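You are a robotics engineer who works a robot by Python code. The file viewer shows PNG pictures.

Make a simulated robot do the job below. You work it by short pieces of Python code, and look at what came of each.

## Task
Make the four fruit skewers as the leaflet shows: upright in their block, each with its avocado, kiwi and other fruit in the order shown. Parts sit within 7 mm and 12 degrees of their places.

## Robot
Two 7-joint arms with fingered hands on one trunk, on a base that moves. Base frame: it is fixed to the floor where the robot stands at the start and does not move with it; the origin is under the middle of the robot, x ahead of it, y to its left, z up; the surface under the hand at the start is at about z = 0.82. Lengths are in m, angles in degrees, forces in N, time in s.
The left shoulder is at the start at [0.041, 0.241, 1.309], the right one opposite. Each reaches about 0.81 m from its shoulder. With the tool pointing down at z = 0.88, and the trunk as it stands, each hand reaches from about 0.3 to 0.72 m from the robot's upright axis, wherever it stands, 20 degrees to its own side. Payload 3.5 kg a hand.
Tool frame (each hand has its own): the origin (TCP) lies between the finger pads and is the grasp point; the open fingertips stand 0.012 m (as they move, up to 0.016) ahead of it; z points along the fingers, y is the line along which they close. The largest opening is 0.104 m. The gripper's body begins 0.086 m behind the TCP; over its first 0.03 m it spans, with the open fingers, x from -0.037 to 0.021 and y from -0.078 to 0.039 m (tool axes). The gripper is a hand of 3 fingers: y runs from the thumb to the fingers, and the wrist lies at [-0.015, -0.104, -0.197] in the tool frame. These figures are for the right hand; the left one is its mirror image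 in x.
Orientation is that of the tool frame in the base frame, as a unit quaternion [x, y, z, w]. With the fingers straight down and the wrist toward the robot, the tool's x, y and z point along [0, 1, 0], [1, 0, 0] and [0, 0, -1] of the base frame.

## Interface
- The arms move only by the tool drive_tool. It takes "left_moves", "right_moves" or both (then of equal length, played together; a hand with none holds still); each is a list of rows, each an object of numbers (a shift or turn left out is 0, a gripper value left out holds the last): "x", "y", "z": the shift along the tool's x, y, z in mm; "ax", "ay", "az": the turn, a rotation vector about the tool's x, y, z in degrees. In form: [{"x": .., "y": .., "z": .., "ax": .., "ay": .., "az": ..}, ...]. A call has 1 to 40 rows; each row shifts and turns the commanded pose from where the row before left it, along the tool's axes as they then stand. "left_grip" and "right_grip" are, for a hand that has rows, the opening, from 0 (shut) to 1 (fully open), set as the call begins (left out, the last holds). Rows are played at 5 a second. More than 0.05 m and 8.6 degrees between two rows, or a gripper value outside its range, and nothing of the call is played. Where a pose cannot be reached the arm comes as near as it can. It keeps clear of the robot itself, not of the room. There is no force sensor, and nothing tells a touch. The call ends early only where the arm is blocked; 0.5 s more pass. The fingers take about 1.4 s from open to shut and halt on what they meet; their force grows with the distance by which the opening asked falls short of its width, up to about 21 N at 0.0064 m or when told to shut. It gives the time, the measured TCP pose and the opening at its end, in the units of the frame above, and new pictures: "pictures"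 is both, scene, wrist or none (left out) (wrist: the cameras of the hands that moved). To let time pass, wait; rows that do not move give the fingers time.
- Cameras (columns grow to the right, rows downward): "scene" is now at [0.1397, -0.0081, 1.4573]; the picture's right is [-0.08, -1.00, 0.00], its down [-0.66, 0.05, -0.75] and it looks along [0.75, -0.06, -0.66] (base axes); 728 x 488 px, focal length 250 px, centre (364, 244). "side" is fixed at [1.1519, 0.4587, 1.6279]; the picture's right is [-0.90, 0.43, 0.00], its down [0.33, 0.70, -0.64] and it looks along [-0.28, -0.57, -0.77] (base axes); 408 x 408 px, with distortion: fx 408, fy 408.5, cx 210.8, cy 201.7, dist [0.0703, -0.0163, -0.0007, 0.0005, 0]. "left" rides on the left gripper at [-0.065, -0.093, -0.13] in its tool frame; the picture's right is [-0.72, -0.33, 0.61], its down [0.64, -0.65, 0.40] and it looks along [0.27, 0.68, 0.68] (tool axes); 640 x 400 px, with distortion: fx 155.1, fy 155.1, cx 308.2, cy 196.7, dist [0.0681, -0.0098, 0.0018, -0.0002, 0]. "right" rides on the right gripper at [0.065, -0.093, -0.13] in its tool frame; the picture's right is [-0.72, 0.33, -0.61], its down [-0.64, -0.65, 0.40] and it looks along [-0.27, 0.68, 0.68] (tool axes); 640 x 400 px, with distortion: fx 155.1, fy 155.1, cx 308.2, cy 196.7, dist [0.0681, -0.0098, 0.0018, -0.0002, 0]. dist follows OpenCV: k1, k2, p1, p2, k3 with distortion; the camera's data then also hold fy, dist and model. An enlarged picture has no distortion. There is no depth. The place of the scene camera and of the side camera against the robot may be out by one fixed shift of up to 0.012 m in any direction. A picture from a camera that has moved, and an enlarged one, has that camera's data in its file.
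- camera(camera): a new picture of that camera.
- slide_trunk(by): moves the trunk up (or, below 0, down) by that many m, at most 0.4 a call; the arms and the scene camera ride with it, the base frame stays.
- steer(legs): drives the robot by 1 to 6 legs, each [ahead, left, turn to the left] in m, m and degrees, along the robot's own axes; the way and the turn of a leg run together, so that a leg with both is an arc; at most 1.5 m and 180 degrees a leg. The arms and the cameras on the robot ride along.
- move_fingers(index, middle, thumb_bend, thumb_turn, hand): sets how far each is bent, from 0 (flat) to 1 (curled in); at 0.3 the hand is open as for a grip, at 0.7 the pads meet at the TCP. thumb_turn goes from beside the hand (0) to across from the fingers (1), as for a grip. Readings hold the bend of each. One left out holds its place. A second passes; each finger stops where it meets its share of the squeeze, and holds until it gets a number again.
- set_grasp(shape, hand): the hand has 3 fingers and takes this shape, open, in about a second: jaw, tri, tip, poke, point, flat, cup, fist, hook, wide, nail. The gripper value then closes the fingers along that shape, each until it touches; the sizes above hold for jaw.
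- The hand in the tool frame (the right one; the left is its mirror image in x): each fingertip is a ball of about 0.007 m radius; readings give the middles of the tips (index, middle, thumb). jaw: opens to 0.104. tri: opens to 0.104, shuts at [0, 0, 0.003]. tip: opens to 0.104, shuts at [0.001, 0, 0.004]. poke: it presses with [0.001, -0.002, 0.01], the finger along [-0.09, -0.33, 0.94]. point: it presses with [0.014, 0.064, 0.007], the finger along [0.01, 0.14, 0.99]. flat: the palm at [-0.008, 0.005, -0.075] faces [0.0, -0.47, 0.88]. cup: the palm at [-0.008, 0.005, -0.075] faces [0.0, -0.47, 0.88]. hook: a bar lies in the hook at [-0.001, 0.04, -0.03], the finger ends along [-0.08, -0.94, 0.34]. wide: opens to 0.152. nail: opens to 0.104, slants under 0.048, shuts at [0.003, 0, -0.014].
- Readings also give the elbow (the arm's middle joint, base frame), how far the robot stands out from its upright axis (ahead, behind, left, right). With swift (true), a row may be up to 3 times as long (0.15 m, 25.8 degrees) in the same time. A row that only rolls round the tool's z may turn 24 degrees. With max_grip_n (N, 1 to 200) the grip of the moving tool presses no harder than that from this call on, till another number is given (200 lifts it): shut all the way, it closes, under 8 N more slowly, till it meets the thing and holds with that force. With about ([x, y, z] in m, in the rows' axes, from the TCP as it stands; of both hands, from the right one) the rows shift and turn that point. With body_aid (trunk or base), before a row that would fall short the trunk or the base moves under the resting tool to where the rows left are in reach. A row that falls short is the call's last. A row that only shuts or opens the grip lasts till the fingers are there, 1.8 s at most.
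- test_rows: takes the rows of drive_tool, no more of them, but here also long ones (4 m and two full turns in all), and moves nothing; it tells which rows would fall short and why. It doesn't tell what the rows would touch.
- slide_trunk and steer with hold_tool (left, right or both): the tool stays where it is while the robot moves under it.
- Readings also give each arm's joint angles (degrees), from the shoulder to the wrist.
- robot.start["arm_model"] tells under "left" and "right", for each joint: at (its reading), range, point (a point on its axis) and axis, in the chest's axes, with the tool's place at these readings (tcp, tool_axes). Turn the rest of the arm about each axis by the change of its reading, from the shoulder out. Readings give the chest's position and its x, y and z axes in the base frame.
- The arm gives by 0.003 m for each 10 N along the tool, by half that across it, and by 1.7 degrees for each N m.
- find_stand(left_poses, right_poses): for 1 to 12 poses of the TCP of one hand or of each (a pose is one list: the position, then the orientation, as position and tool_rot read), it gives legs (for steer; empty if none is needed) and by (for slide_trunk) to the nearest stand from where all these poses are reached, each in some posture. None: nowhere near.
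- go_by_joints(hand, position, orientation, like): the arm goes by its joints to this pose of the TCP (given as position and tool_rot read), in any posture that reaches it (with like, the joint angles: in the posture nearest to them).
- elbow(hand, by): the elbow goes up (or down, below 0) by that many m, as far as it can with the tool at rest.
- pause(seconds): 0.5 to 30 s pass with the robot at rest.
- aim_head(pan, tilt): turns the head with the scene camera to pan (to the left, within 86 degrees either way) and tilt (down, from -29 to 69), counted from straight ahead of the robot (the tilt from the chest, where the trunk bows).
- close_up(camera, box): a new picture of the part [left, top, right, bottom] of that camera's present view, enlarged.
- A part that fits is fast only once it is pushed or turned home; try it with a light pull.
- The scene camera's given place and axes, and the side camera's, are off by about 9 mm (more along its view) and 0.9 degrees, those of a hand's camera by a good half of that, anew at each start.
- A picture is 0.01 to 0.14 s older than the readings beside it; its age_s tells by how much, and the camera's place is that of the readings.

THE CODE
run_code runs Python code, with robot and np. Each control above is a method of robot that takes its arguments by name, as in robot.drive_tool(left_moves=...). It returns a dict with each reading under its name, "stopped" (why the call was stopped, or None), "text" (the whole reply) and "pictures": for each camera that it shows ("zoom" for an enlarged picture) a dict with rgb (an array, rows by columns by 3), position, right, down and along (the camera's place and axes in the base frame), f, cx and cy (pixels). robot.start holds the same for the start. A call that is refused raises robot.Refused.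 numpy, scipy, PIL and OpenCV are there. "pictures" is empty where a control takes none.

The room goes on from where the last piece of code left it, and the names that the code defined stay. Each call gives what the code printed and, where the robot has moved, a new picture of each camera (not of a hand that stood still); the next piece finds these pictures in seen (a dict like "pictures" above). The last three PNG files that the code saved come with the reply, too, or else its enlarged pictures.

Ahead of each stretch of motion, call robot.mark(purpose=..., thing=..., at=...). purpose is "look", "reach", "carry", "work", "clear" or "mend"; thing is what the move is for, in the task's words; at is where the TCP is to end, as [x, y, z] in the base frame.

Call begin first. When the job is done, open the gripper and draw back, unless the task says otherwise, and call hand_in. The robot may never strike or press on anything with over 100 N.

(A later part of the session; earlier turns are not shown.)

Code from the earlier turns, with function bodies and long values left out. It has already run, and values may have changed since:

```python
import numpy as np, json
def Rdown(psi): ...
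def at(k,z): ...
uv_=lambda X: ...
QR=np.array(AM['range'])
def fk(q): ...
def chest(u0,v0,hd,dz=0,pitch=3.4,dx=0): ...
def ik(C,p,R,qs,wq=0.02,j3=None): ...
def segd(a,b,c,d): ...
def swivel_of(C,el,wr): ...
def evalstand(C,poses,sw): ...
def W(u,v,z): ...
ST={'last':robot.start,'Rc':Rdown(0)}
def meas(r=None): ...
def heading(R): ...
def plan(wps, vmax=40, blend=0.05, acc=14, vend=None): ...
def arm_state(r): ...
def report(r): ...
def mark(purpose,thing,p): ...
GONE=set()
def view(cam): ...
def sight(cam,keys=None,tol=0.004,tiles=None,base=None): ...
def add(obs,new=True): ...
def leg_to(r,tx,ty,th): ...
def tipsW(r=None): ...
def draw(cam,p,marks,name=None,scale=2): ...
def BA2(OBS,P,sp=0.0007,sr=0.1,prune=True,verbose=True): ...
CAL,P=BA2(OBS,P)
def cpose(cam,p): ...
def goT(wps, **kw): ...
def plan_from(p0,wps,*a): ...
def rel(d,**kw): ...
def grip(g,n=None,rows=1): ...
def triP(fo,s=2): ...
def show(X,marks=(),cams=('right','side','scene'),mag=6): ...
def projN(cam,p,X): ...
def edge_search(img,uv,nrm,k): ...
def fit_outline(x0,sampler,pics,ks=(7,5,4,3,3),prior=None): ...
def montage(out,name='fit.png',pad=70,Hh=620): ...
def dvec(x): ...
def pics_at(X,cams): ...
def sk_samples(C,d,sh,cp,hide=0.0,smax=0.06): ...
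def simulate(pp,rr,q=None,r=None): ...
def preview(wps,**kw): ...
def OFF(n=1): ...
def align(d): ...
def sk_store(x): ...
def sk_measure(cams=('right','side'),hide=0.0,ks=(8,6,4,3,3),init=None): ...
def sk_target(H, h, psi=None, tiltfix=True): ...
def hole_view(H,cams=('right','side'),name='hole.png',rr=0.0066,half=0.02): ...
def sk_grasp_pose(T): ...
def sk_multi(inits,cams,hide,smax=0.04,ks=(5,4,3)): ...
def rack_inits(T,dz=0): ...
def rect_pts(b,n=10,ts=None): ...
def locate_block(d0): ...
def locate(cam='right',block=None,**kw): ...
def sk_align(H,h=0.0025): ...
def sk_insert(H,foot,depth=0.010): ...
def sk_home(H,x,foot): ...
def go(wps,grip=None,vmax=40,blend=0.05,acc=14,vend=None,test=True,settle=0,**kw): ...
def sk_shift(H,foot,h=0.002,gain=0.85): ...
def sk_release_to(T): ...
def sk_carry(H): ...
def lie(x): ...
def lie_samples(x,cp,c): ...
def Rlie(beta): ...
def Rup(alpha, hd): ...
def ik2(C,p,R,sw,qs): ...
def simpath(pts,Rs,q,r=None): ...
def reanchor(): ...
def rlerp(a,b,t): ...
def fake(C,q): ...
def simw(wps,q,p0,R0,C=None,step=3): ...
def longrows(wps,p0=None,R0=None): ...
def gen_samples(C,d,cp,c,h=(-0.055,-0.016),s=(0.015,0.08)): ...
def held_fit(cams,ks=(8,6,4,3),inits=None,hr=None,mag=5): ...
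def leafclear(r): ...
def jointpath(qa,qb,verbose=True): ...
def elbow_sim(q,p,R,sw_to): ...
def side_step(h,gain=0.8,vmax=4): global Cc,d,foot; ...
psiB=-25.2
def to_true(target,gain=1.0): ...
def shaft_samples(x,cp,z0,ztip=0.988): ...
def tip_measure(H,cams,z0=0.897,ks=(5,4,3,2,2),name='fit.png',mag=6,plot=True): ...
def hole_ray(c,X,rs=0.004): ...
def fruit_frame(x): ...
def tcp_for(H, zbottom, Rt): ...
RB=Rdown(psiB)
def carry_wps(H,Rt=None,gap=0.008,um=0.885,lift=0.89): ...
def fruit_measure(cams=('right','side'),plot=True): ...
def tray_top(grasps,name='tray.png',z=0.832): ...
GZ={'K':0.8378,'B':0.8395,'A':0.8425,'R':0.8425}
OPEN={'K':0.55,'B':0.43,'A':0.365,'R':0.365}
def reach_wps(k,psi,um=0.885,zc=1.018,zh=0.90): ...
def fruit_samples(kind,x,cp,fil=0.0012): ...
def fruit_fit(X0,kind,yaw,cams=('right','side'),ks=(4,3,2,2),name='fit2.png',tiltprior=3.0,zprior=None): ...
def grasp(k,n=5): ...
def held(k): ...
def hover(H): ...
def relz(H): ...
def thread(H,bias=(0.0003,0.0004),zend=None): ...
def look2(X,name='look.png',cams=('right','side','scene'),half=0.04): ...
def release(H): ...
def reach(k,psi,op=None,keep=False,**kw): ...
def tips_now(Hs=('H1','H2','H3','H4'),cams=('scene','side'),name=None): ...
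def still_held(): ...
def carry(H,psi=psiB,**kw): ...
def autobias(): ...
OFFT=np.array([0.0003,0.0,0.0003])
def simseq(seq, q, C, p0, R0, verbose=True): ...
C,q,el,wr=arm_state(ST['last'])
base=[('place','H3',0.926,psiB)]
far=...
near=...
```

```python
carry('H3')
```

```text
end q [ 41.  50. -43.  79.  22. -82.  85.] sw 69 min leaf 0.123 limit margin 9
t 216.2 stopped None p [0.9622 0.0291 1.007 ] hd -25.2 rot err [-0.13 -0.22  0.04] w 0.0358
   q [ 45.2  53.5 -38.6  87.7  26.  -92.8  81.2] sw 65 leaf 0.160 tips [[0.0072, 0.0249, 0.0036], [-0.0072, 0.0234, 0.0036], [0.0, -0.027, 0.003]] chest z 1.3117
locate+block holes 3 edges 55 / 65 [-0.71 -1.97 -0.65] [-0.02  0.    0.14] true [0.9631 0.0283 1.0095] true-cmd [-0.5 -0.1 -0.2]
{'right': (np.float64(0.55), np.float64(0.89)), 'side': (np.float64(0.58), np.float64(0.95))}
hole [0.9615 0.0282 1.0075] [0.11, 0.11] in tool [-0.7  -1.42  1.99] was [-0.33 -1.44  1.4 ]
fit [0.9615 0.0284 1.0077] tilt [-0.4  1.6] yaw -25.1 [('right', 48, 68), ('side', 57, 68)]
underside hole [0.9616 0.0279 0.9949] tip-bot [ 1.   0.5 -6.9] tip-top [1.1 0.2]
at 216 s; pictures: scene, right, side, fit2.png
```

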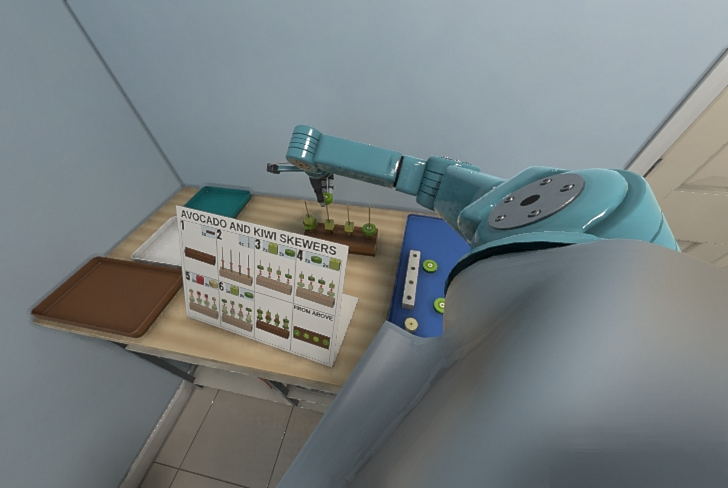

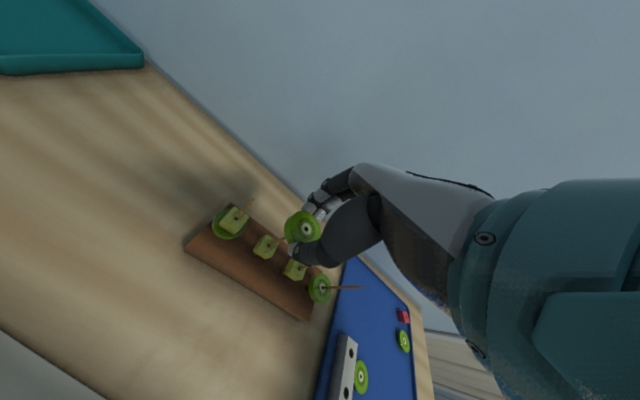

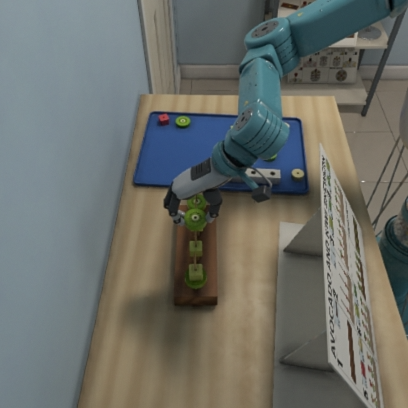

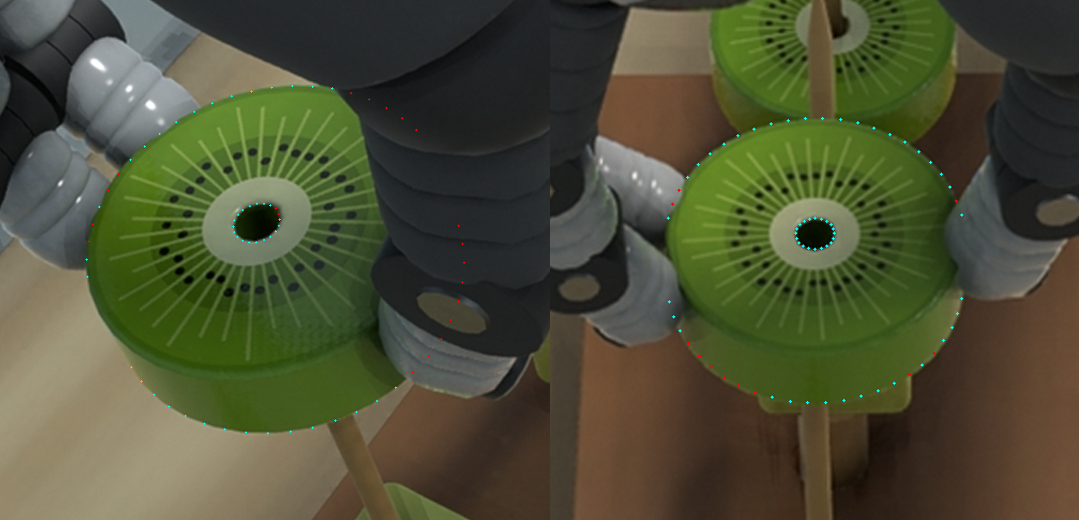

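```python
thread('H3',bias=autobias())
assert still_held()
x=release('H3')
C,q,el,wr=arm_state(ST['last'])
for sw in (56,52,48):
    print(sw, 'dz %.3f'%elbow_sim(q,ST['pc'],ST['Rc'],sw)[1]); simseq([('sw',sw)]+far+[('trunk',0.08)]+near[:8],q,C,ST['pc'],ST['Rc'])
```

```text
t 218.4 stopped None p [0.9638 0.0285 0.9267] hd -25.2 rot err [-0.13 -0.22  0.04] w 0.0362
   q [ 40.5  49.6 -42.3  78.9  21.9 -81.8  85. ] sw 68 leaf 0.124 tips [[0.0072, 0.0249, 0.0036], [-0.0088, 0.024, 0.004], [0.0, -0.027, 0.003]] chest z 1.3116
locate+block holes 0 edges 41 / 52 [ 0.08 -0.04  1.18] [-0.01 -0.01  0.03] true [0.9652 0.0276 0.9284] true-cmd [ 0.5 -1.1  1.6]
fit [0.9635 0.0278 0.9272] tilt [0.  2.5] yaw -25.2 [('right', 39, 68), ('side', 59, 68)]
slip [ 0.2 -0.2 -0.8]
t 219.8 stopped None p [0.9638 0.0284 0.9267] hd -25.2 rot err [-0.13 -0.22  0.04] w 0.0543
   q [ 40.5  49.6 -42.2  78.9  21.9 -81.8  85. ] sw 68 leaf 0.124 tips [[0.009, 0.0351, 0.0041], [-0.0093, 0.0337, 0.0039], [0.0006, -0.0368, 0.0025]] chest z 1.3116
locate+block holes 0 edges 42 / 54 [ 0.19 -0.05  1.13] [-0.01 -0.    0.02] true [0.9653 0.0274 0.9283] true-cmd [ 0.6 -1.2  1.4]
fit [0.9629 0.0276 0.9236] tilt [-0.3  0.9] yaw -25.2 [('right', 47, 68), ('side', 60, 68)]
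H3 ['A', 'K'] top z err 0.2 mm yaw err 0.0
56 dz -0.028
   K1 [-36.  41.  56.  53.  90. -48. -59.] sw 69 maxj2 75 margin 12(j1) leaf 0.112 step 22
   H2 [ 19.  50. -17.  92.  16. -85.  78.] sw 60 maxj2 65 margin 16(j1) leaf 0.126 step 18
   A4 [-57.  13.  46. 109.  33. -36.  25.] sw 85 maxj2 67 margin 1(j1) leaf 0.129 step 14
   H1 [  1.  51.  -0. 101.  16. -83.  74.] sw 61 maxj2 59 margin 5(j1) leaf 0.142 step 10
   R1 [-24.  47.  55.  40.  78. -44. -45.] sw 59 maxj2 59 margin 20(j6) leaf 0.144 step 13
   H3 [ 32.  40. -19.  82.   9. -88.  71.] sw 47 maxj2 58 margin 16(j6) leaf 0.103 step 16
   R2 [-54.  16.  20. 108. -14. -57. 102.] sw 98 maxj2 55 margin 3(j1) leaf 0.156 step 10
   H2 [ 17.  43. -17.  82.   9. -76.  77.] sw 56 maxj2 59 margin 7(j1) leaf 0.131 step 11
   B2 [-41.  29. -14. 115. -29. -71. 106.] sw 67 maxj2 60 margin 2(j4) leaf 0.135 step 11
   H4 [ 44.  27. -29.  49.   2. -69.  76.] sw 44 maxj2 61 margin 16(j4) leaf 0.107 step 13
   B1 [-63.   5.  21. 107. -27. -30.  90.] sw 122 maxj2 62 margin -11(j1) leaf 0.110 step 13
   H1 [  3.  53. -13.  91.  15. -72.  83.] sw 70 maxj2 66 margin -4(j1) leaf 0.150 step 12
   K5 [-37.  40.   9.  94.  -2. -50.  91.] sw 89 maxj2 64 margin 13(j1) leaf 0.152 step 13
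   H4 [ 44.  29. -30.  52.   4. -72.  76.] sw 46 maxj2 65 margin 23(j1) leaf 0.116 step 13
52 dz -0.036
   K1 [-34.  40.  58.  53.  87. -50. -59.] sw 65 maxj2 67 margin 16(j1) leaf 0.106 step 16
   H2 [ 17.  47. -12.  92.  13. -86.  74.] sw 55 maxj2 59 margin 17(j6) leaf 0.122 step 17
   A4 [-54.  11.  49. 109.  35. -38.  19.] sw 80 maxj2 60 margin 5(j1) leaf 0.124 step 11
   H1 [  1.  46.   4. 101.  12. -84.  69.] sw 54 maxj2 53 margin 8(j1) leaf 0.140 step 8
   R1 [-22.  46.  58.  40.  74. -45. -46.] sw 54 maxj2 53 margin 18(j6) leaf 0.142 step 13
   H3 [ 31.  37. -14.  82.   5. -89.  68.] sw 42 maxj2 52 margin 15(j6) leaf 0.095 step 15
   R2 [-51.  10.  25. 108. -14. -55.  94.] sw 89 maxj2 49 margin 6(j1) leaf 0.148 step 9
   H2 [ 16.  40. -12.  82.   6. -77.  73.] sw 51 maxj2 53 margin 10(j1) leaf 0.126 step 9
   B2 [-42.  22.  -8. 115. -30. -67.  99.] sw 59 maxj2 53 margin 2(j4) leaf 0.130 step 10
   H4 [ 44.  25. -25.  49.  -1. -69.  74.] sw 40 maxj2 55 margin 16(j4) leaf 0.104 step 11
   B1 [-61.   1.  24. 107. -22. -28.  81.] sw 116 maxj2 56 margin -8(j1) leaf 0.106 step 11
   H1 [  2.  48.  -7.  91.  12. -73.  78.] sw 63 maxj2 58 margin -2(j1) leaf 0.148 step 10
   K5 [-35.  34.  14.  94.  -2. -50.  83.] sw 80 maxj2 57 margin 18(j1) leaf 0.151 step 11
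   H4 [ 43.  27. -26.  52.   1. -72.  74.] sw 42 maxj2 57 margin 25(j1) leaf 0.111 step 11
48 dz -0.044
   K1 [-32.  39.  60.  53.  84. -52. -59.] sw 61 maxj2 61 margin 17(j6) leaf 0.101 step 13
   H2 [ 16.  43.  -8.  92.   9. -87.  70.] sw 49 maxj2 54 margin 16(j6) leaf 0.117 step 16
   A4 [-51.   8.  51. 109.  36. -40.  14.] sw 76 maxj2 55 margin 9(j1) leaf 0.119 step 10
   H1 [  2.  41.   8. 101.   9. -85.  64.] sw 48 maxj2 49 margin 12(j1) leaf 0.137 step 8
   R1 [-21.  46.  61.  40.  71. -46. -46.] sw 50 maxj2 49 margin 16(j6) leaf 0.138 step 12
   H3 [ 30.  34. -10.  82.   2. -89.  65.] sw 38 maxj2 48 margin 15(j6) leaf 0.088 step 14
   R2 [-49.   5.  29. 108. -13. -54.  87.] sw 83 maxj2 45 margin 9(j1) leaf 0.140 step 8
   H2 [ 15.  37.  -7.  82.   3. -77.  70.] sw 45 maxj2 48 margin 13(j1) leaf 0.121 step 8
   B2 [-43.  16.  -4. 115. -32. -64.  93.] sw 51 maxj2 48 margin 2(j4) leaf 0.124 step 9
   H4 [ 43.  24. -21.  49.  -4. -69.  72.] sw 36 maxj2 50 margin 16(j4) leaf 0.100 step 10
   B1 [-60.  -3.  28. 107. -17. -27.  72.] sw 111 maxj2 50 margin -6(j1) leaf 0.102 step 10
   H1 [  1.  44.  -2.  91.   8. -74.  73.] sw 57 maxj2 52 margin -0(j1) leaf 0.146 step 9
   K5 [-34.  29.  18.  94.  -2. -50.  75.] sw 73 maxj2 50 margin 22(j1) leaf 0.149 step 10
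   H4 [ 43.  26. -22.  52.  -2. -72.  72.] sw 37 maxj2 52 margin 28(j1) leaf 0.107 step 9
at 220 s; pictures: scene, right, side, look.png, fit2.png
```

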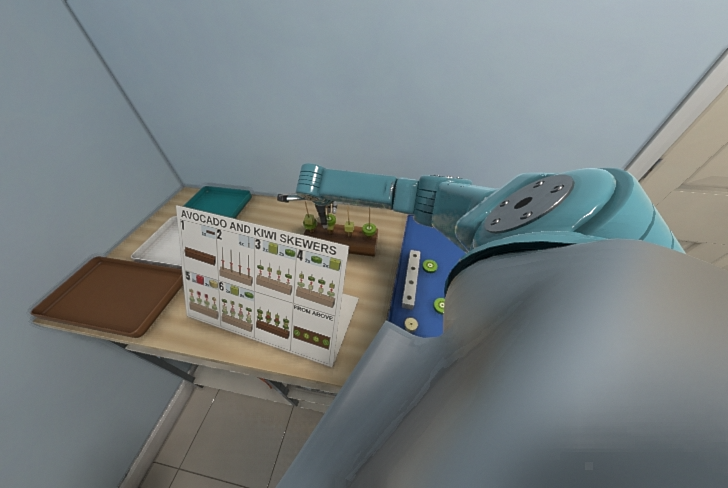

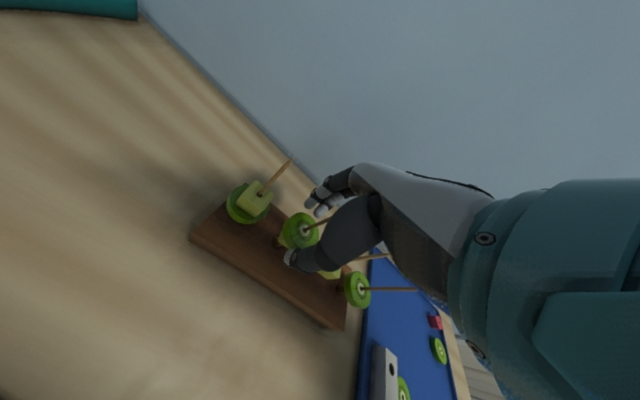

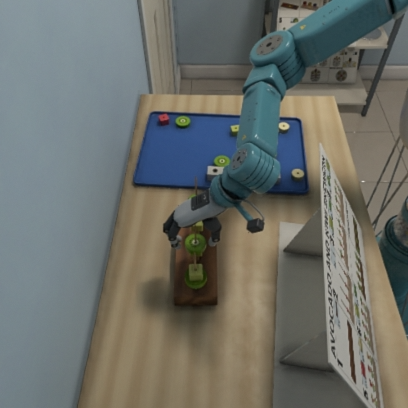

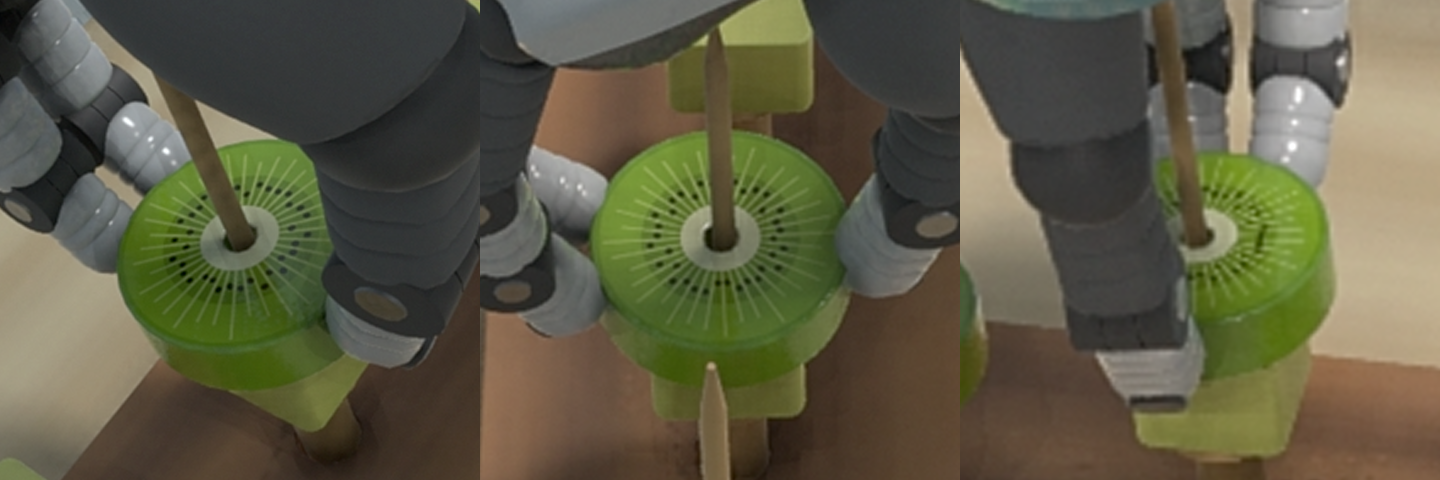

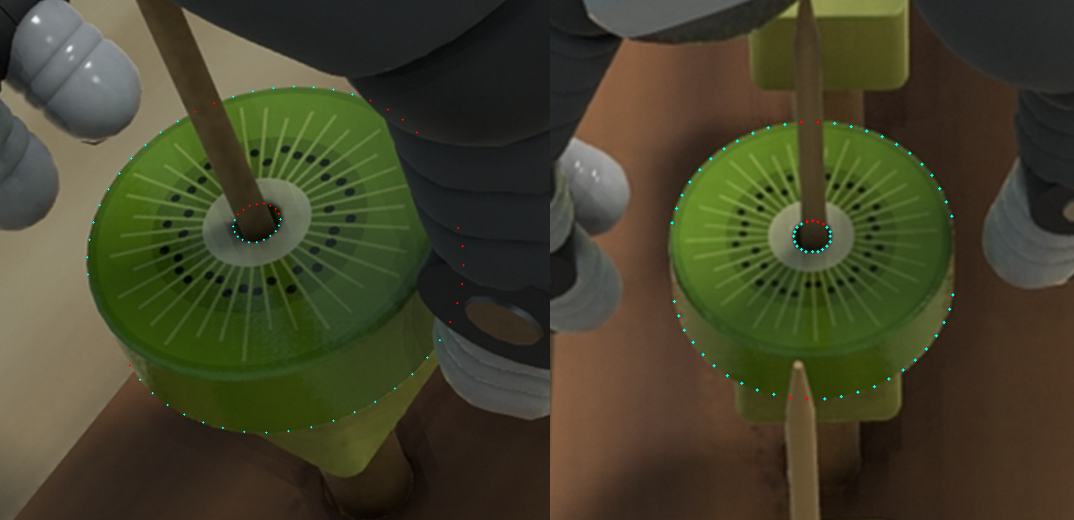

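```python
mark('reach','kiwi slice',at('K1',GZ['K']))
r=robot.elbow(hand='right',by=-0.05); report(r)
reach('K1',14,op=0.52)
look2(P['K1'],half=0.06,cams=('right','side'))
tray_top([('K1',14,0.054)])
```

```text
t 220.8 stopped None p [0.9633 0.0289 0.9268] hd -25.2 rot err [0.23 0.28 0.04] w 0.0543
   q [ 31.4  38.2 -18.2  78.9   7.7 -85.6  70.8] sw 46 leaf 0.097 tips [[0.009, 0.0351, 0.0041], [-0.0093, 0.0337, 0.0039], [0.0006, -0.0368, 0.0025]] chest z 1.3108
end q [-31.  39.  62.  51.  83. -54. -63.] sw 59 min leaf 0.099 limit margin 15
t 225.3 stopped None p [ 0.7909 -0.4382  0.8663] hd 14.0 rot err [ 0.3   0.2  -0.03] w 0.0543
   q [-34.9  38.5  64.6  58.6  82.2 -56.3 -56.6] sw 60 leaf 0.409 tips [[0.0074, 0.0337, 0.0039], [-0.0093, 0.0337, 0.0039], [0.0006, -0.0368, 0.0025]] chest z 1.3108
locate right 3 [-0.25  1.31  0.65] [-0.  0. -0.] max 0.07
   true [ 0.7933 -0.4378  0.8679] true-cmd [-1.1  0.6  0.4] rot [0.33 0.18 0.06]
K1 seen by side at [-0.  -0.1  0. ] [0.43 0.85]
at 225 s; pictures: scene, right, side, look.png, tray.png
```

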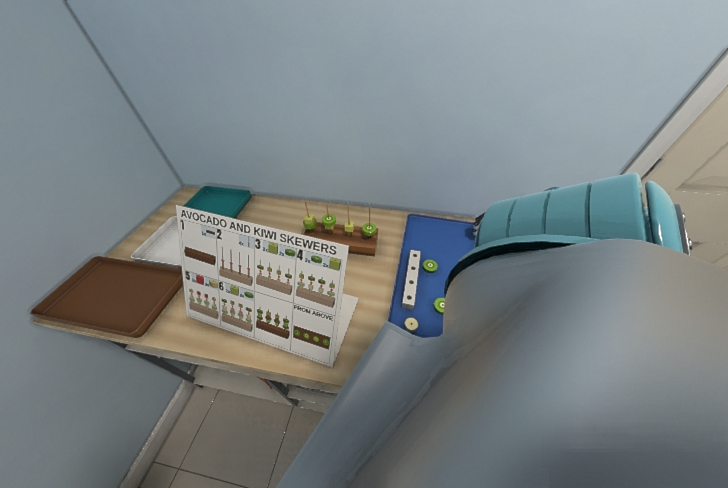

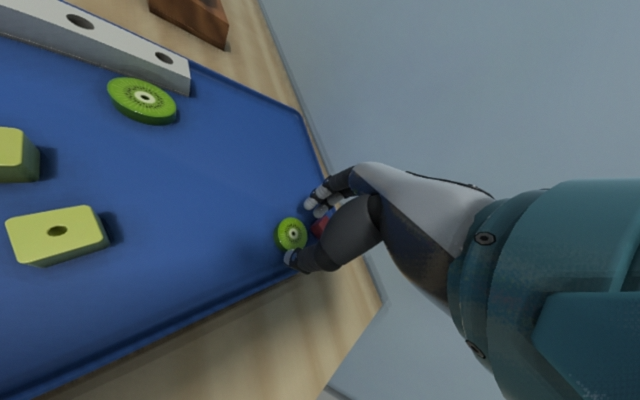

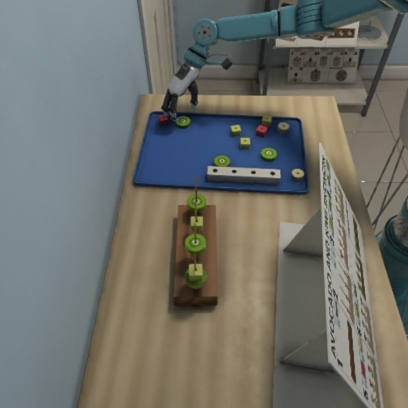

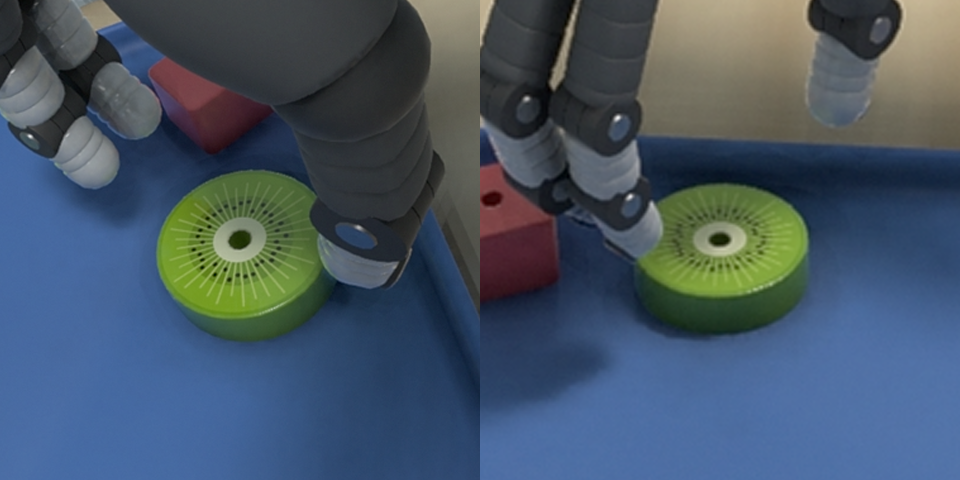

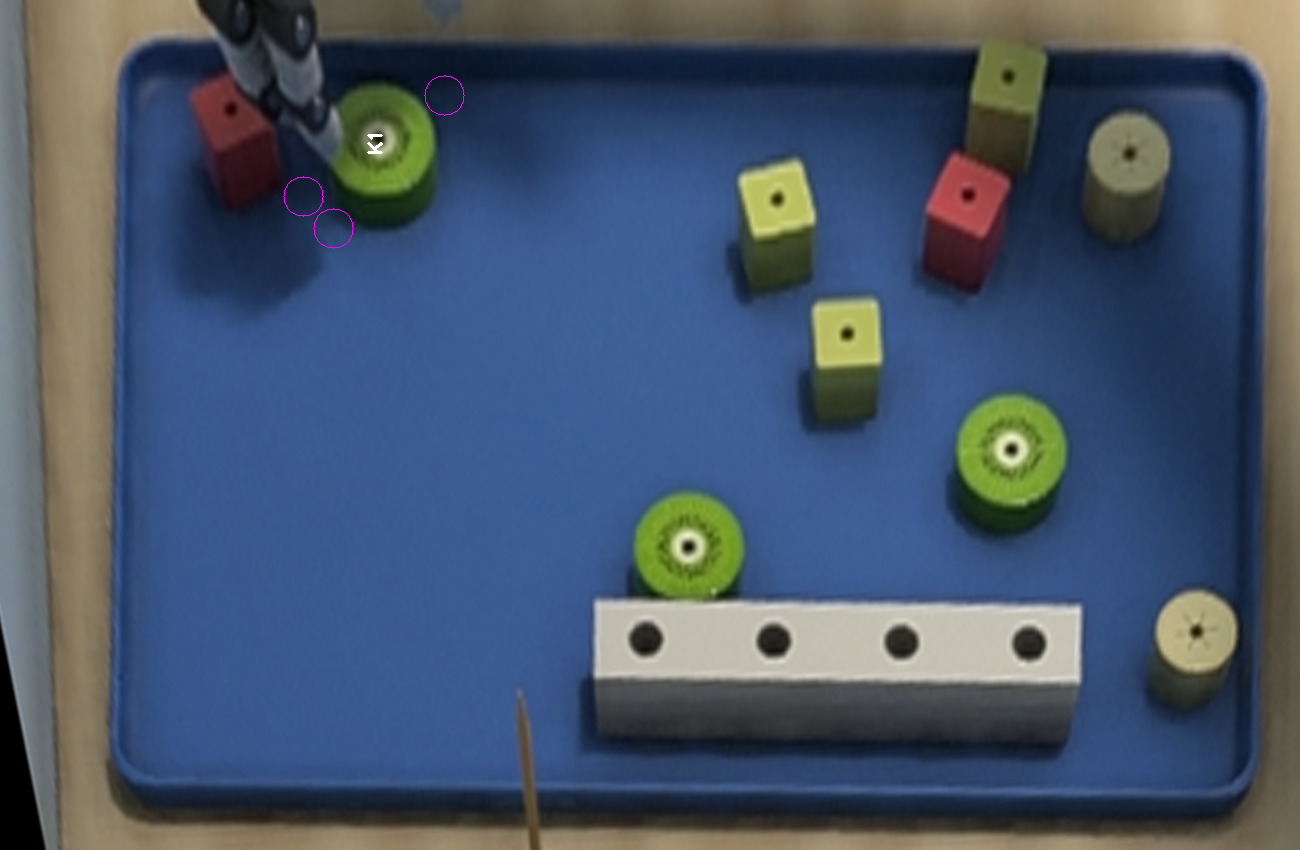

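```python
grasp('K1',n=4)
assert abs(ST['hole'][0])<0.0035 and ST['last']['right_width']>0.033
tips_now()
carry('H2')
```

```text
t 226.4 stopped None p [ 0.7932 -0.4391  0.8368] hd 14.1 rot err [0.32 0.04 0.13] w 0.0543
   q [-29.6  39.5  62.3  50.   82.9 -54.5 -63.6] sw 58 leaf 0.391 tips [[0.0074, 0.0337, 0.0039], [-0.0093, 0.0337, 0.0039], [0.0006, -0.0368, 0.0025]] chest z 1.3109
t 227.2 stopped None p [ 0.7928 -0.4396  0.837 ] hd 14.0 rot err [ 0.3   0.2  -0.03] w 0.0394
   q [-29.8  39.3  62.3  50.3  82.7 -54.5 -63.3] sw 58 leaf 0.392 tips [[0.0079, 0.0259, 0.0034], [-0.01, 0.0256, 0.0041], [0.0, -0.0298, 0.003]] chest z 1.3108
locate right 2 [0.17 0.62 1.37] [ 0.03 -0.02  0.06] max 0.10
   true [ 0.7938 -0.438   0.8372] true-cmd [-1.7  1.  -0.2] rot [0.28 0.16 0.03]
hole [ 0.7923 -0.4386  0.8368] moved [-2.4 -0.2  0. ] (np.float64(0.4522423706675636), np.float64(0.9032964136882994))
fit [ 0.7922 -0.4386  0.8371] tilt [-0.5  1. ] yaw 14.0 [('right', 53, 68), ('side', 60, 68)]
in tool [-0.3 -1.6  0.3] dyaw -0.0
H1 tip [ 0.9086 -0.0874  0.988 ] off hole [-0.1  0.1] [('scene', 52, 52), ('side', 51, 52)]
H2 tip [ 0.9356 -0.0296  0.988 ] off hole [-0.2  0.1] [('scene', 52, 52), ('side', 48, 52)]
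H3 tip [0.9626 0.0283 0.988 ] off hole [-0.4  0.2] [('scene', 52, 52), ('side', 50, 52)]
H4 tip [0.9899 0.0863 0.988 ] off hole [-0.4  0.4] [('scene', 52, 52), ('side', 48, 52)]
end q [ 16.  40.  -5.  92.   7. -87.  67.] sw 46 min leaf 0.113 limit margin 15
t 231.0 stopped None p [ 0.9384 -0.0289  1.0067] hd -25.2 rot err [ 0.32 -0.07  0.04] w 0.0359
   q [ 21.8  44.8  -2.6  99.2  12.1 -98.8  63.7] sw 45 leaf 0.145 tips [[0.0094, 0.0227, 0.0041], [-0.0079, 0.0241, 0.004], [0.0002, -0.0284, 0.003]] chest z 1.3111
locate+block holes 2 edges 49 / 58 [-0.49 -0.02  0.29] [0.02 0.01 0.16] true [ 0.9388 -0.0291  1.0078] true-cmd [ 2.2  0.7 -0.8]
{'right': (np.float64(0.53), np.float64(0.88)), 'side': (np.float64(0.56), np.float64(0.92))}
hole [ 0.9369 -0.0282  1.0073] [0.06, 0.06] in tool [-0.07 -2.12  0.57] was [-0.28 -1.64  0.35]
fit [ 0.9369 -0.0281  1.0074] tilt [0.8 0.3] yaw -25.1 [('right', 50, 68), ('side', 66, 68)]
underside hole [ 0.9367 -0.0283  0.9947] tip-bot [-1.1 -1.3 -6.7] tip-top [-1.3 -1.4]
at 231 s; pictures: scene, right, side, fit2.png
```

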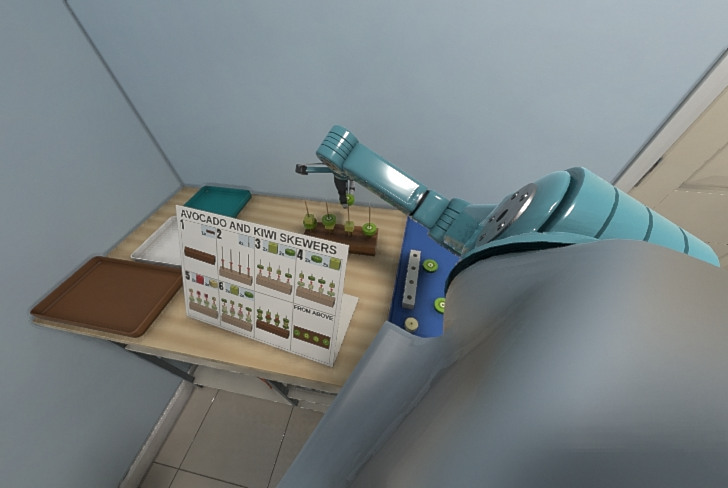

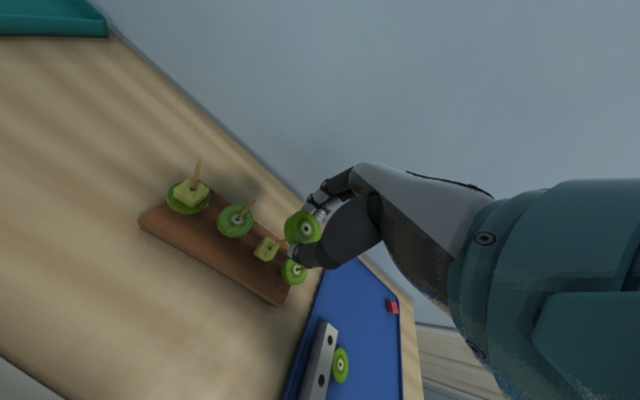

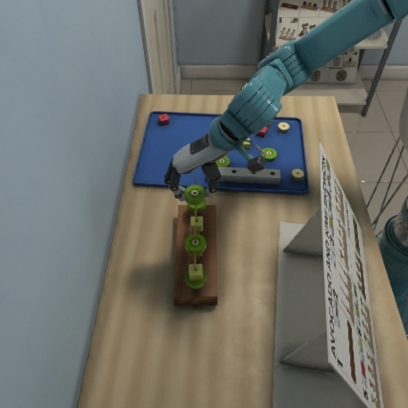

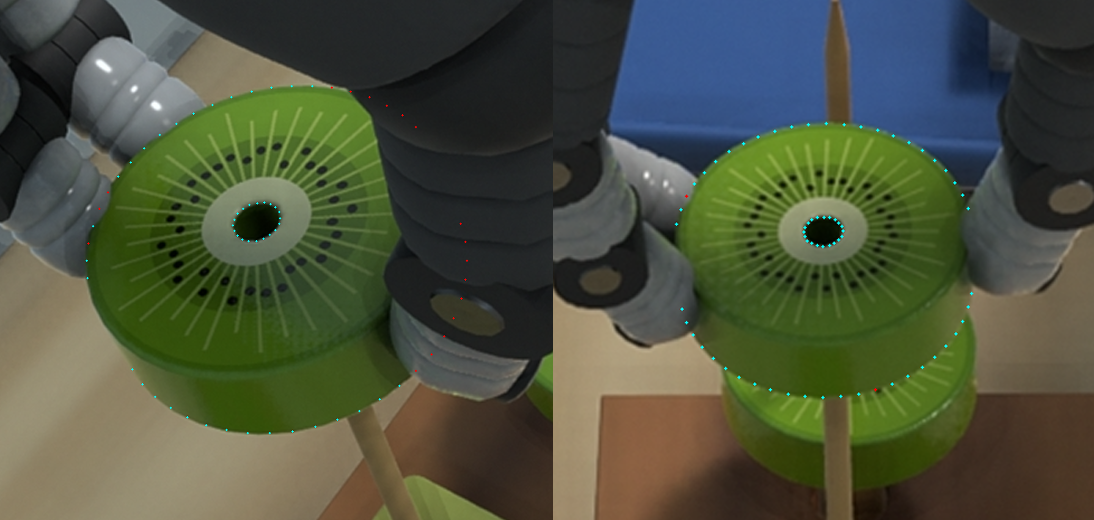

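```python
thread('H2',bias=autobias()*0.6)
assert still_held()
x=release('H2')
```

```text
t 233.2 stopped None p [ 0.9348 -0.0316  0.9234] hd -25.2 rot err [ 0.32 -0.07  0.04] w 0.036
   q [ 15.6  40.5  -4.2  92.    7.2 -86.6  67. ] sw 46 leaf 0.115 tips [[0.0094, 0.0227, 0.0041], [-0.0079, 0.0241, 0.004], [0.0002, -0.0284, 0.003]] chest z 1.3111
locate+block holes 1 edges 37 / 46 [-1.34 -1.39  0.88] [-0.06  0.01 -0.01] true [ 0.9351 -0.0322  0.9249] true-cmd [-0.8 -1.2 -1.1]
fit [ 0.9334 -0.0312  0.9244] tilt [0.8 0.3] yaw -25.1 [('right', 35, 68), ('side', 60, 68)]
slip [ 0.3  0.1 -0.1]
t 234.6 stopped None p [ 0.9348 -0.0316  0.9241] hd -25.2 rot err [ 0.32 -0.07  0.04] w 0.0532
   q [ 15.6  40.5  -4.2  92.1   7.2 -86.7  67. ] sw 46 leaf 0.115 tips [[0.0082, 0.0353, 0.0046], [-0.0076, 0.0341, 0.0037], [-0.0001, -0.0344, 0.0034]] chest z 1.3111
locate+block holes 1 edges 39 / 47 [ 0.02 -1.06  0.06] [ 0.01 -0.05  0.01] true [ 0.9355 -0.0319  0.9254] true-cmd [-0.4 -0.9 -0.6]
fit [ 0.9354 -0.0299  0.9236] tilt [-0.2  0.9] yaw -25.2 [('right', 46, 68), ('side', 65, 68)]
H2 ['A', 'K'] top z err 0.2 mm yaw err -0.0
at 235 s; pictures: scene, right, side, look.png, fit2.png
```

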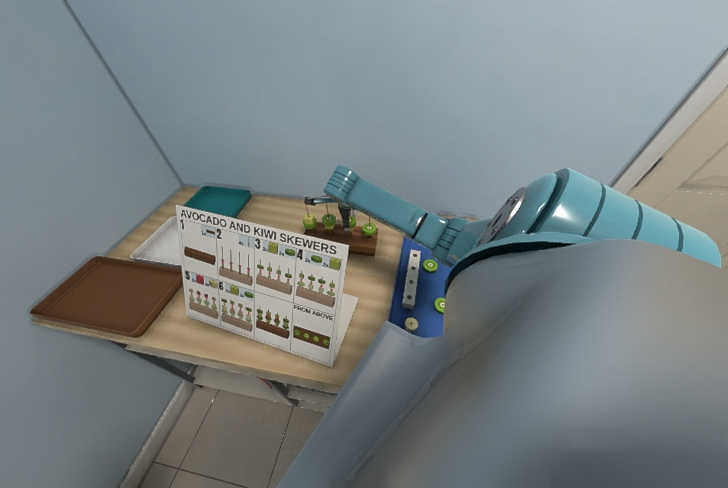

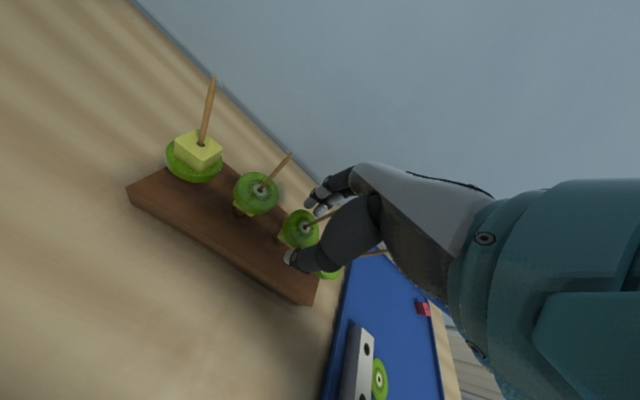

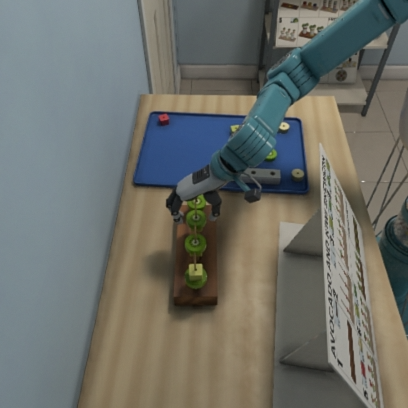

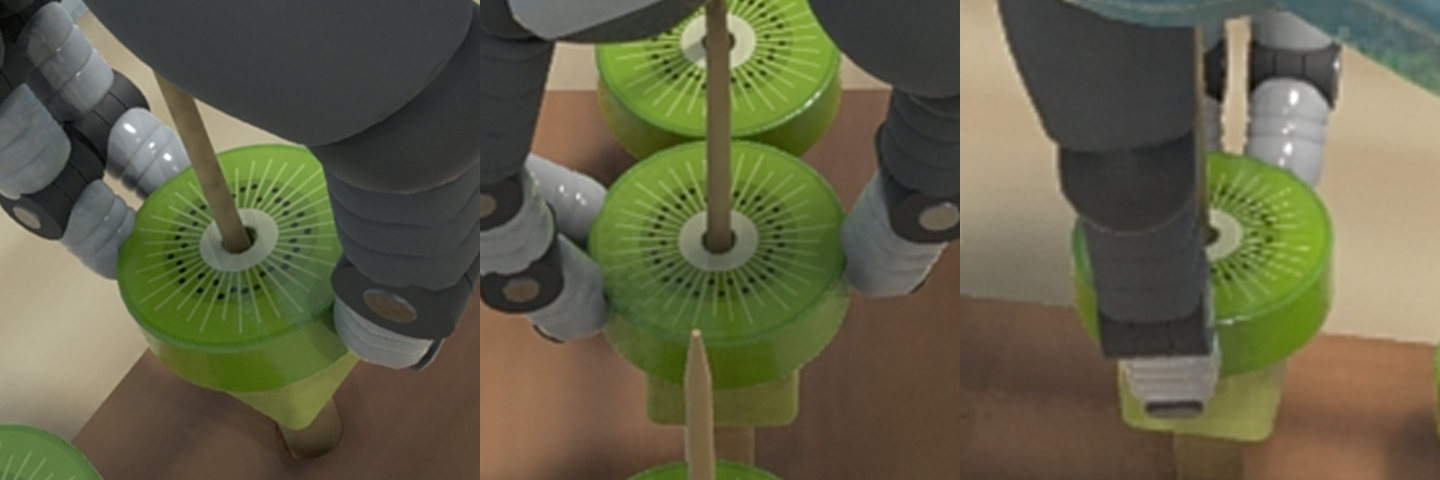

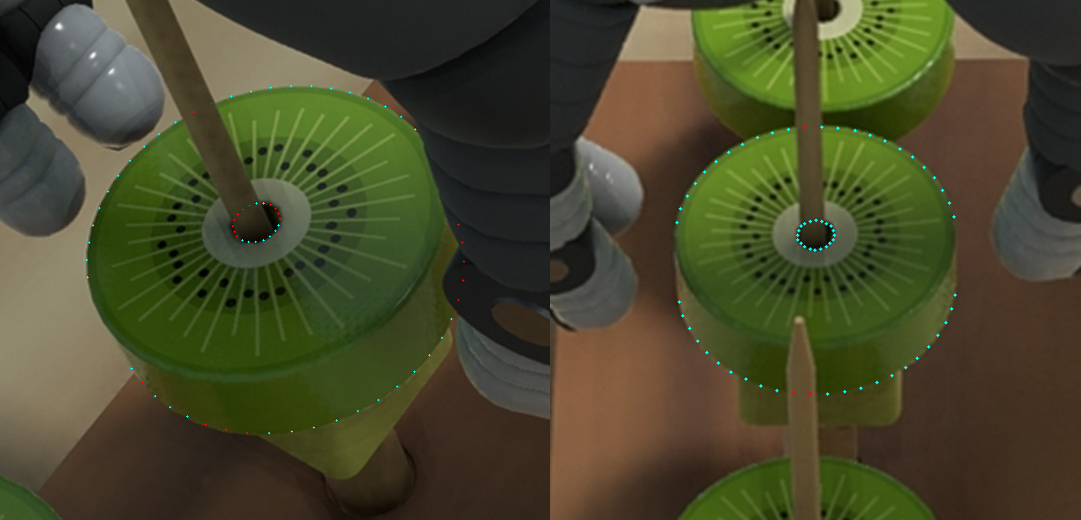

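```python
def carry_wps(H,Rt=None,gap=0.007,um=0.885,lift=0.89,via=None):
    Rt=RB if Rt is None else Rt
    t=tcp_for(H,0.988+gap,Rt)-[0.0002,-0.0003,0.0003]; p0=ST['pc']; zc=t[2]+0.018
    u,v,_=uv_(p0); up=np.r_[p0[:2],lift]
    vm=0.31 if H!='H1' else 0.28
    if u<0.82: um=0.82
    w=[(up,ST['Rc'],0.03)]
    if via is not None: w.append((W(*via),rlerp(ST['Rc'],Rt,0.6),0.06))
    return w+[(W(um,vm,zc-0.004),Rt,0.06),(np.r_[t[:2],zc],Rt,0.011),(t,Rt)]
def reach_wps(k,psi,um=0.885,zc=1.018,via=None):
    Rt=Rdown(psi); p0=ST['pc']; t=at(k,GZ[k[0]])-OFFT; u0,v0,_=uv_(p0); u,v,_=uv_(t)
    w=[(np.r_[p0[:2],zc+0.012],ST['Rc'],0.018)]
    if u<0.82: um=0.82
    if v0>0.4 or u<0.82: w.append((W(um,0.32 if u>0.82 else 0.29,zc),rlerp(ST['Rc'],Rt,0.4 if via is None else 0.15),0.05))
    if via is not None: w.append((W(*via),rlerp(ST['Rc'],Rt,0.7),0.06))
    w+=[(np.r_[t[:2],0.91 if via is not None else 0.97 if v>0.15 else 0.94],Rt,0.04 if via is not None else 0.06),(t,Rt)]
    return w
def grasp(k,n=5,op=None):
    go([(to_true(at(k,GZ[k[0]]),gain=np.array([0.7,0.7,1])),ST['Rc'])],vend=8,grip=op)
    GONE.add(k); grip(0.0,n=n); ST['kind']=k[0]; ST['key']=k
    return held(k)
reach('A4',-14.4,keep=True)
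grasp('A4',op=OPEN['A'])
tips_now()
```

```text
end q [-50.   8.  52. 109.  37. -41.  12.] sw 74 min leaf 0.117 limit margin 10
t 238.4 stopped None p [ 0.672  -0.3333  0.8739] hd -14.4 rot err [ 0.14 -0.18  0.02] w 0.0532
   q [-50.4   5.9  57.  114.4  39.1 -46.9  10.7] sw 71 leaf 0.367 tips [[0.0082, 0.0353, 0.0046], [-0.0076, 0.0341, 0.0037], [-0.0001, -0.0344, 0.0034]] chest z 1.3102
locate right 4 [-0.11  1.68  0.69] [ 0.02 -0.03 -0.01] max 0.15
   true [ 0.6728 -0.3332  0.8748] true-cmd [ 0.6 -0.3  2.6] rot [-0.02 -0.11 -0.09]
A4 seen by side at [ 0.1 -0.1  0. ] [0.35 0.85]
t 239.7 stopped None p [ 0.6712 -0.3313  0.8395] hd -14.4 rot err [ 0.14 -0.18  0.02] w 0.0371
   q [-47.5   5.4  54.  108.9  37.2 -42.5   8.7] sw 70 leaf 0.368 tips [[0.0086, 0.0254, 0.0046], [-0.0092, 0.0261, 0.0039], [0.0005, -0.0269, 0.003]] chest z 1.3102
t 241.1 stopped None p [ 0.6712 -0.3314  0.8396] hd -14.4 rot err [-0.02 -0.16  0.02] w 0.0211
   q [-47.6   5.4  54.  108.9  37.2 -42.6   8.7] sw 70 leaf 0.369 tips [[0.0092, 0.0166, 0.0037], [-0.009, 0.0178, 0.0035], [0.0005, -0.0204, 0.0033]] chest z 1.3102
locate right 3 [1.19 0.68 0.99] [-0.01  0.04  0.04] max 0.20
   true [ 0.6721 -0.3318  0.8412] true-cmd [0.2 0.9 1.2] rot [ 0.   -0.22 -0.12]
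hole [ 0.6697 -0.3327  0.8448] moved [-2.8  0.2  0. ] (np.float64(0.28505758156077116), np.float64(0.6973832628087742))
fit [ 0.6699 -0.3327  0.8451] tilt [0.5 1.1] yaw -11.9 [('right', 36, 84), ('side', 69, 84)]
in tool [-1.5 -2.1 -3.7] dyaw 2.6
H1 tip [ 0.9085 -0.0874  0.988 ] off hole [-0.1  0.1] [('scene', 52, 52), ('side', 51, 52)]
H2 tip [ 0.9359 -0.0296  0.988 ] off hole [0.  0.1] [('scene', 51, 52), ('side', 51, 52)]
H3 tip [0.9627 0.0283 0.988 ] off hole [-0.4  0.1] [('scene', 52, 52), ('side', 48, 52)]
H4 tip [0.9899 0.0863 0.988 ] off hole [-0.4  0.4] [('scene', 52, 52), ('side', 48, 52)]
at 241 s; pictures: scene, right, side, fit2.png
```

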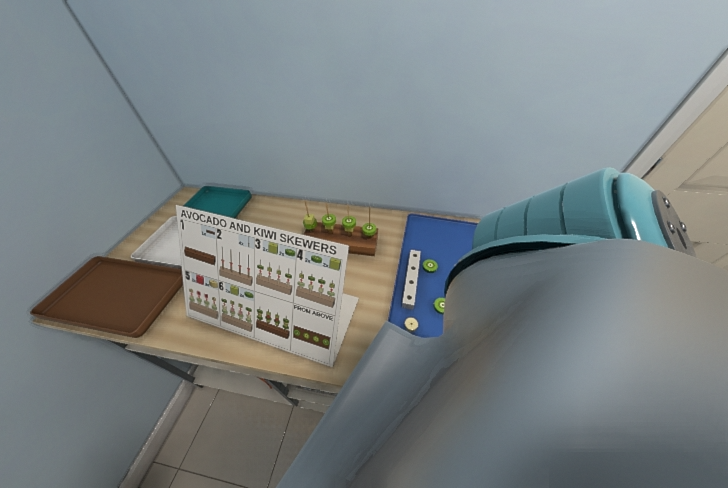

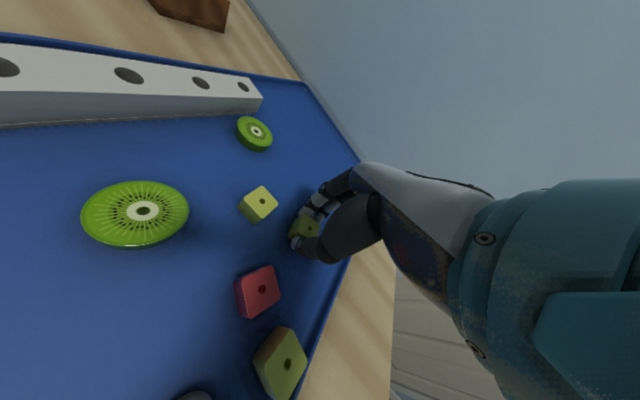

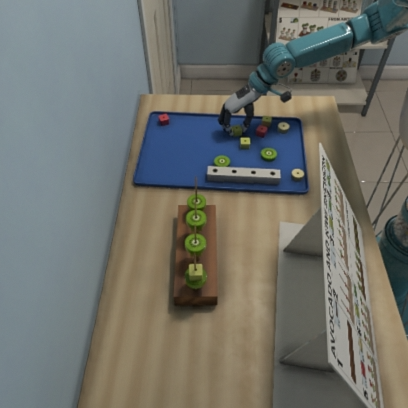

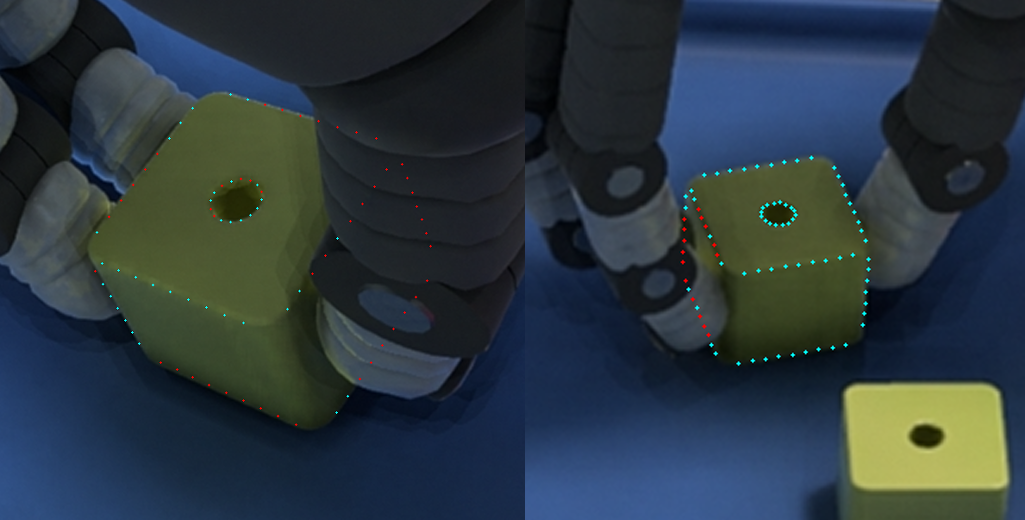

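```python
carry('H1',psiB-ST['dyaw'])
```

```text
end q [  4.  35.  12. 100.   3. -87.  59.] sw 38 min leaf 0.127 limit margin 10
t 244.3 stopped None p [ 0.9086 -0.0865  1.0107] hd -27.7 rot err [-0.12  0.2   0.07] w 0.0192
   q [  10.4   38.9   15.3  108.4    6.8 -102.4   54.2] sw 36 leaf 0.154 tips [[0.0092, 0.0166, 0.0037], [-0.009, 0.0172, 0.0047], [-0.0002, -0.0207, 0.0029]] chest z 1.3103
locate+block holes 2 edges 48 / 54 [-0.51 -0.58  0.8 ] [-0.03  0.01 -0.05] true [ 0.9097 -0.0859  1.0119] true-cmd [-1.2  0.9  0.1]
{'right': (np.float64(0.5), np.float64(0.85)), 'side': (np.float64(0.56), np.float64(0.93))}
hole [ 0.9065 -0.0857  1.0155] [0.05, 0.05] in tool [-1.36 -2.94 -3.51] was [-1.48 -2.1  -3.68]
fit [ 0.9065 -0.0861  1.0156] tilt [ 0.4 -1.6] yaw -24.9 [('right', 42, 84), ('side', 81, 84)]
underside hole [ 0.9063 -0.0851  0.9947] tip-bot [ 2.2 -2.3 -6.7] tip-top [ 2.1 -1.7]
at 244 s; pictures: scene, right, side, fit2.png
```

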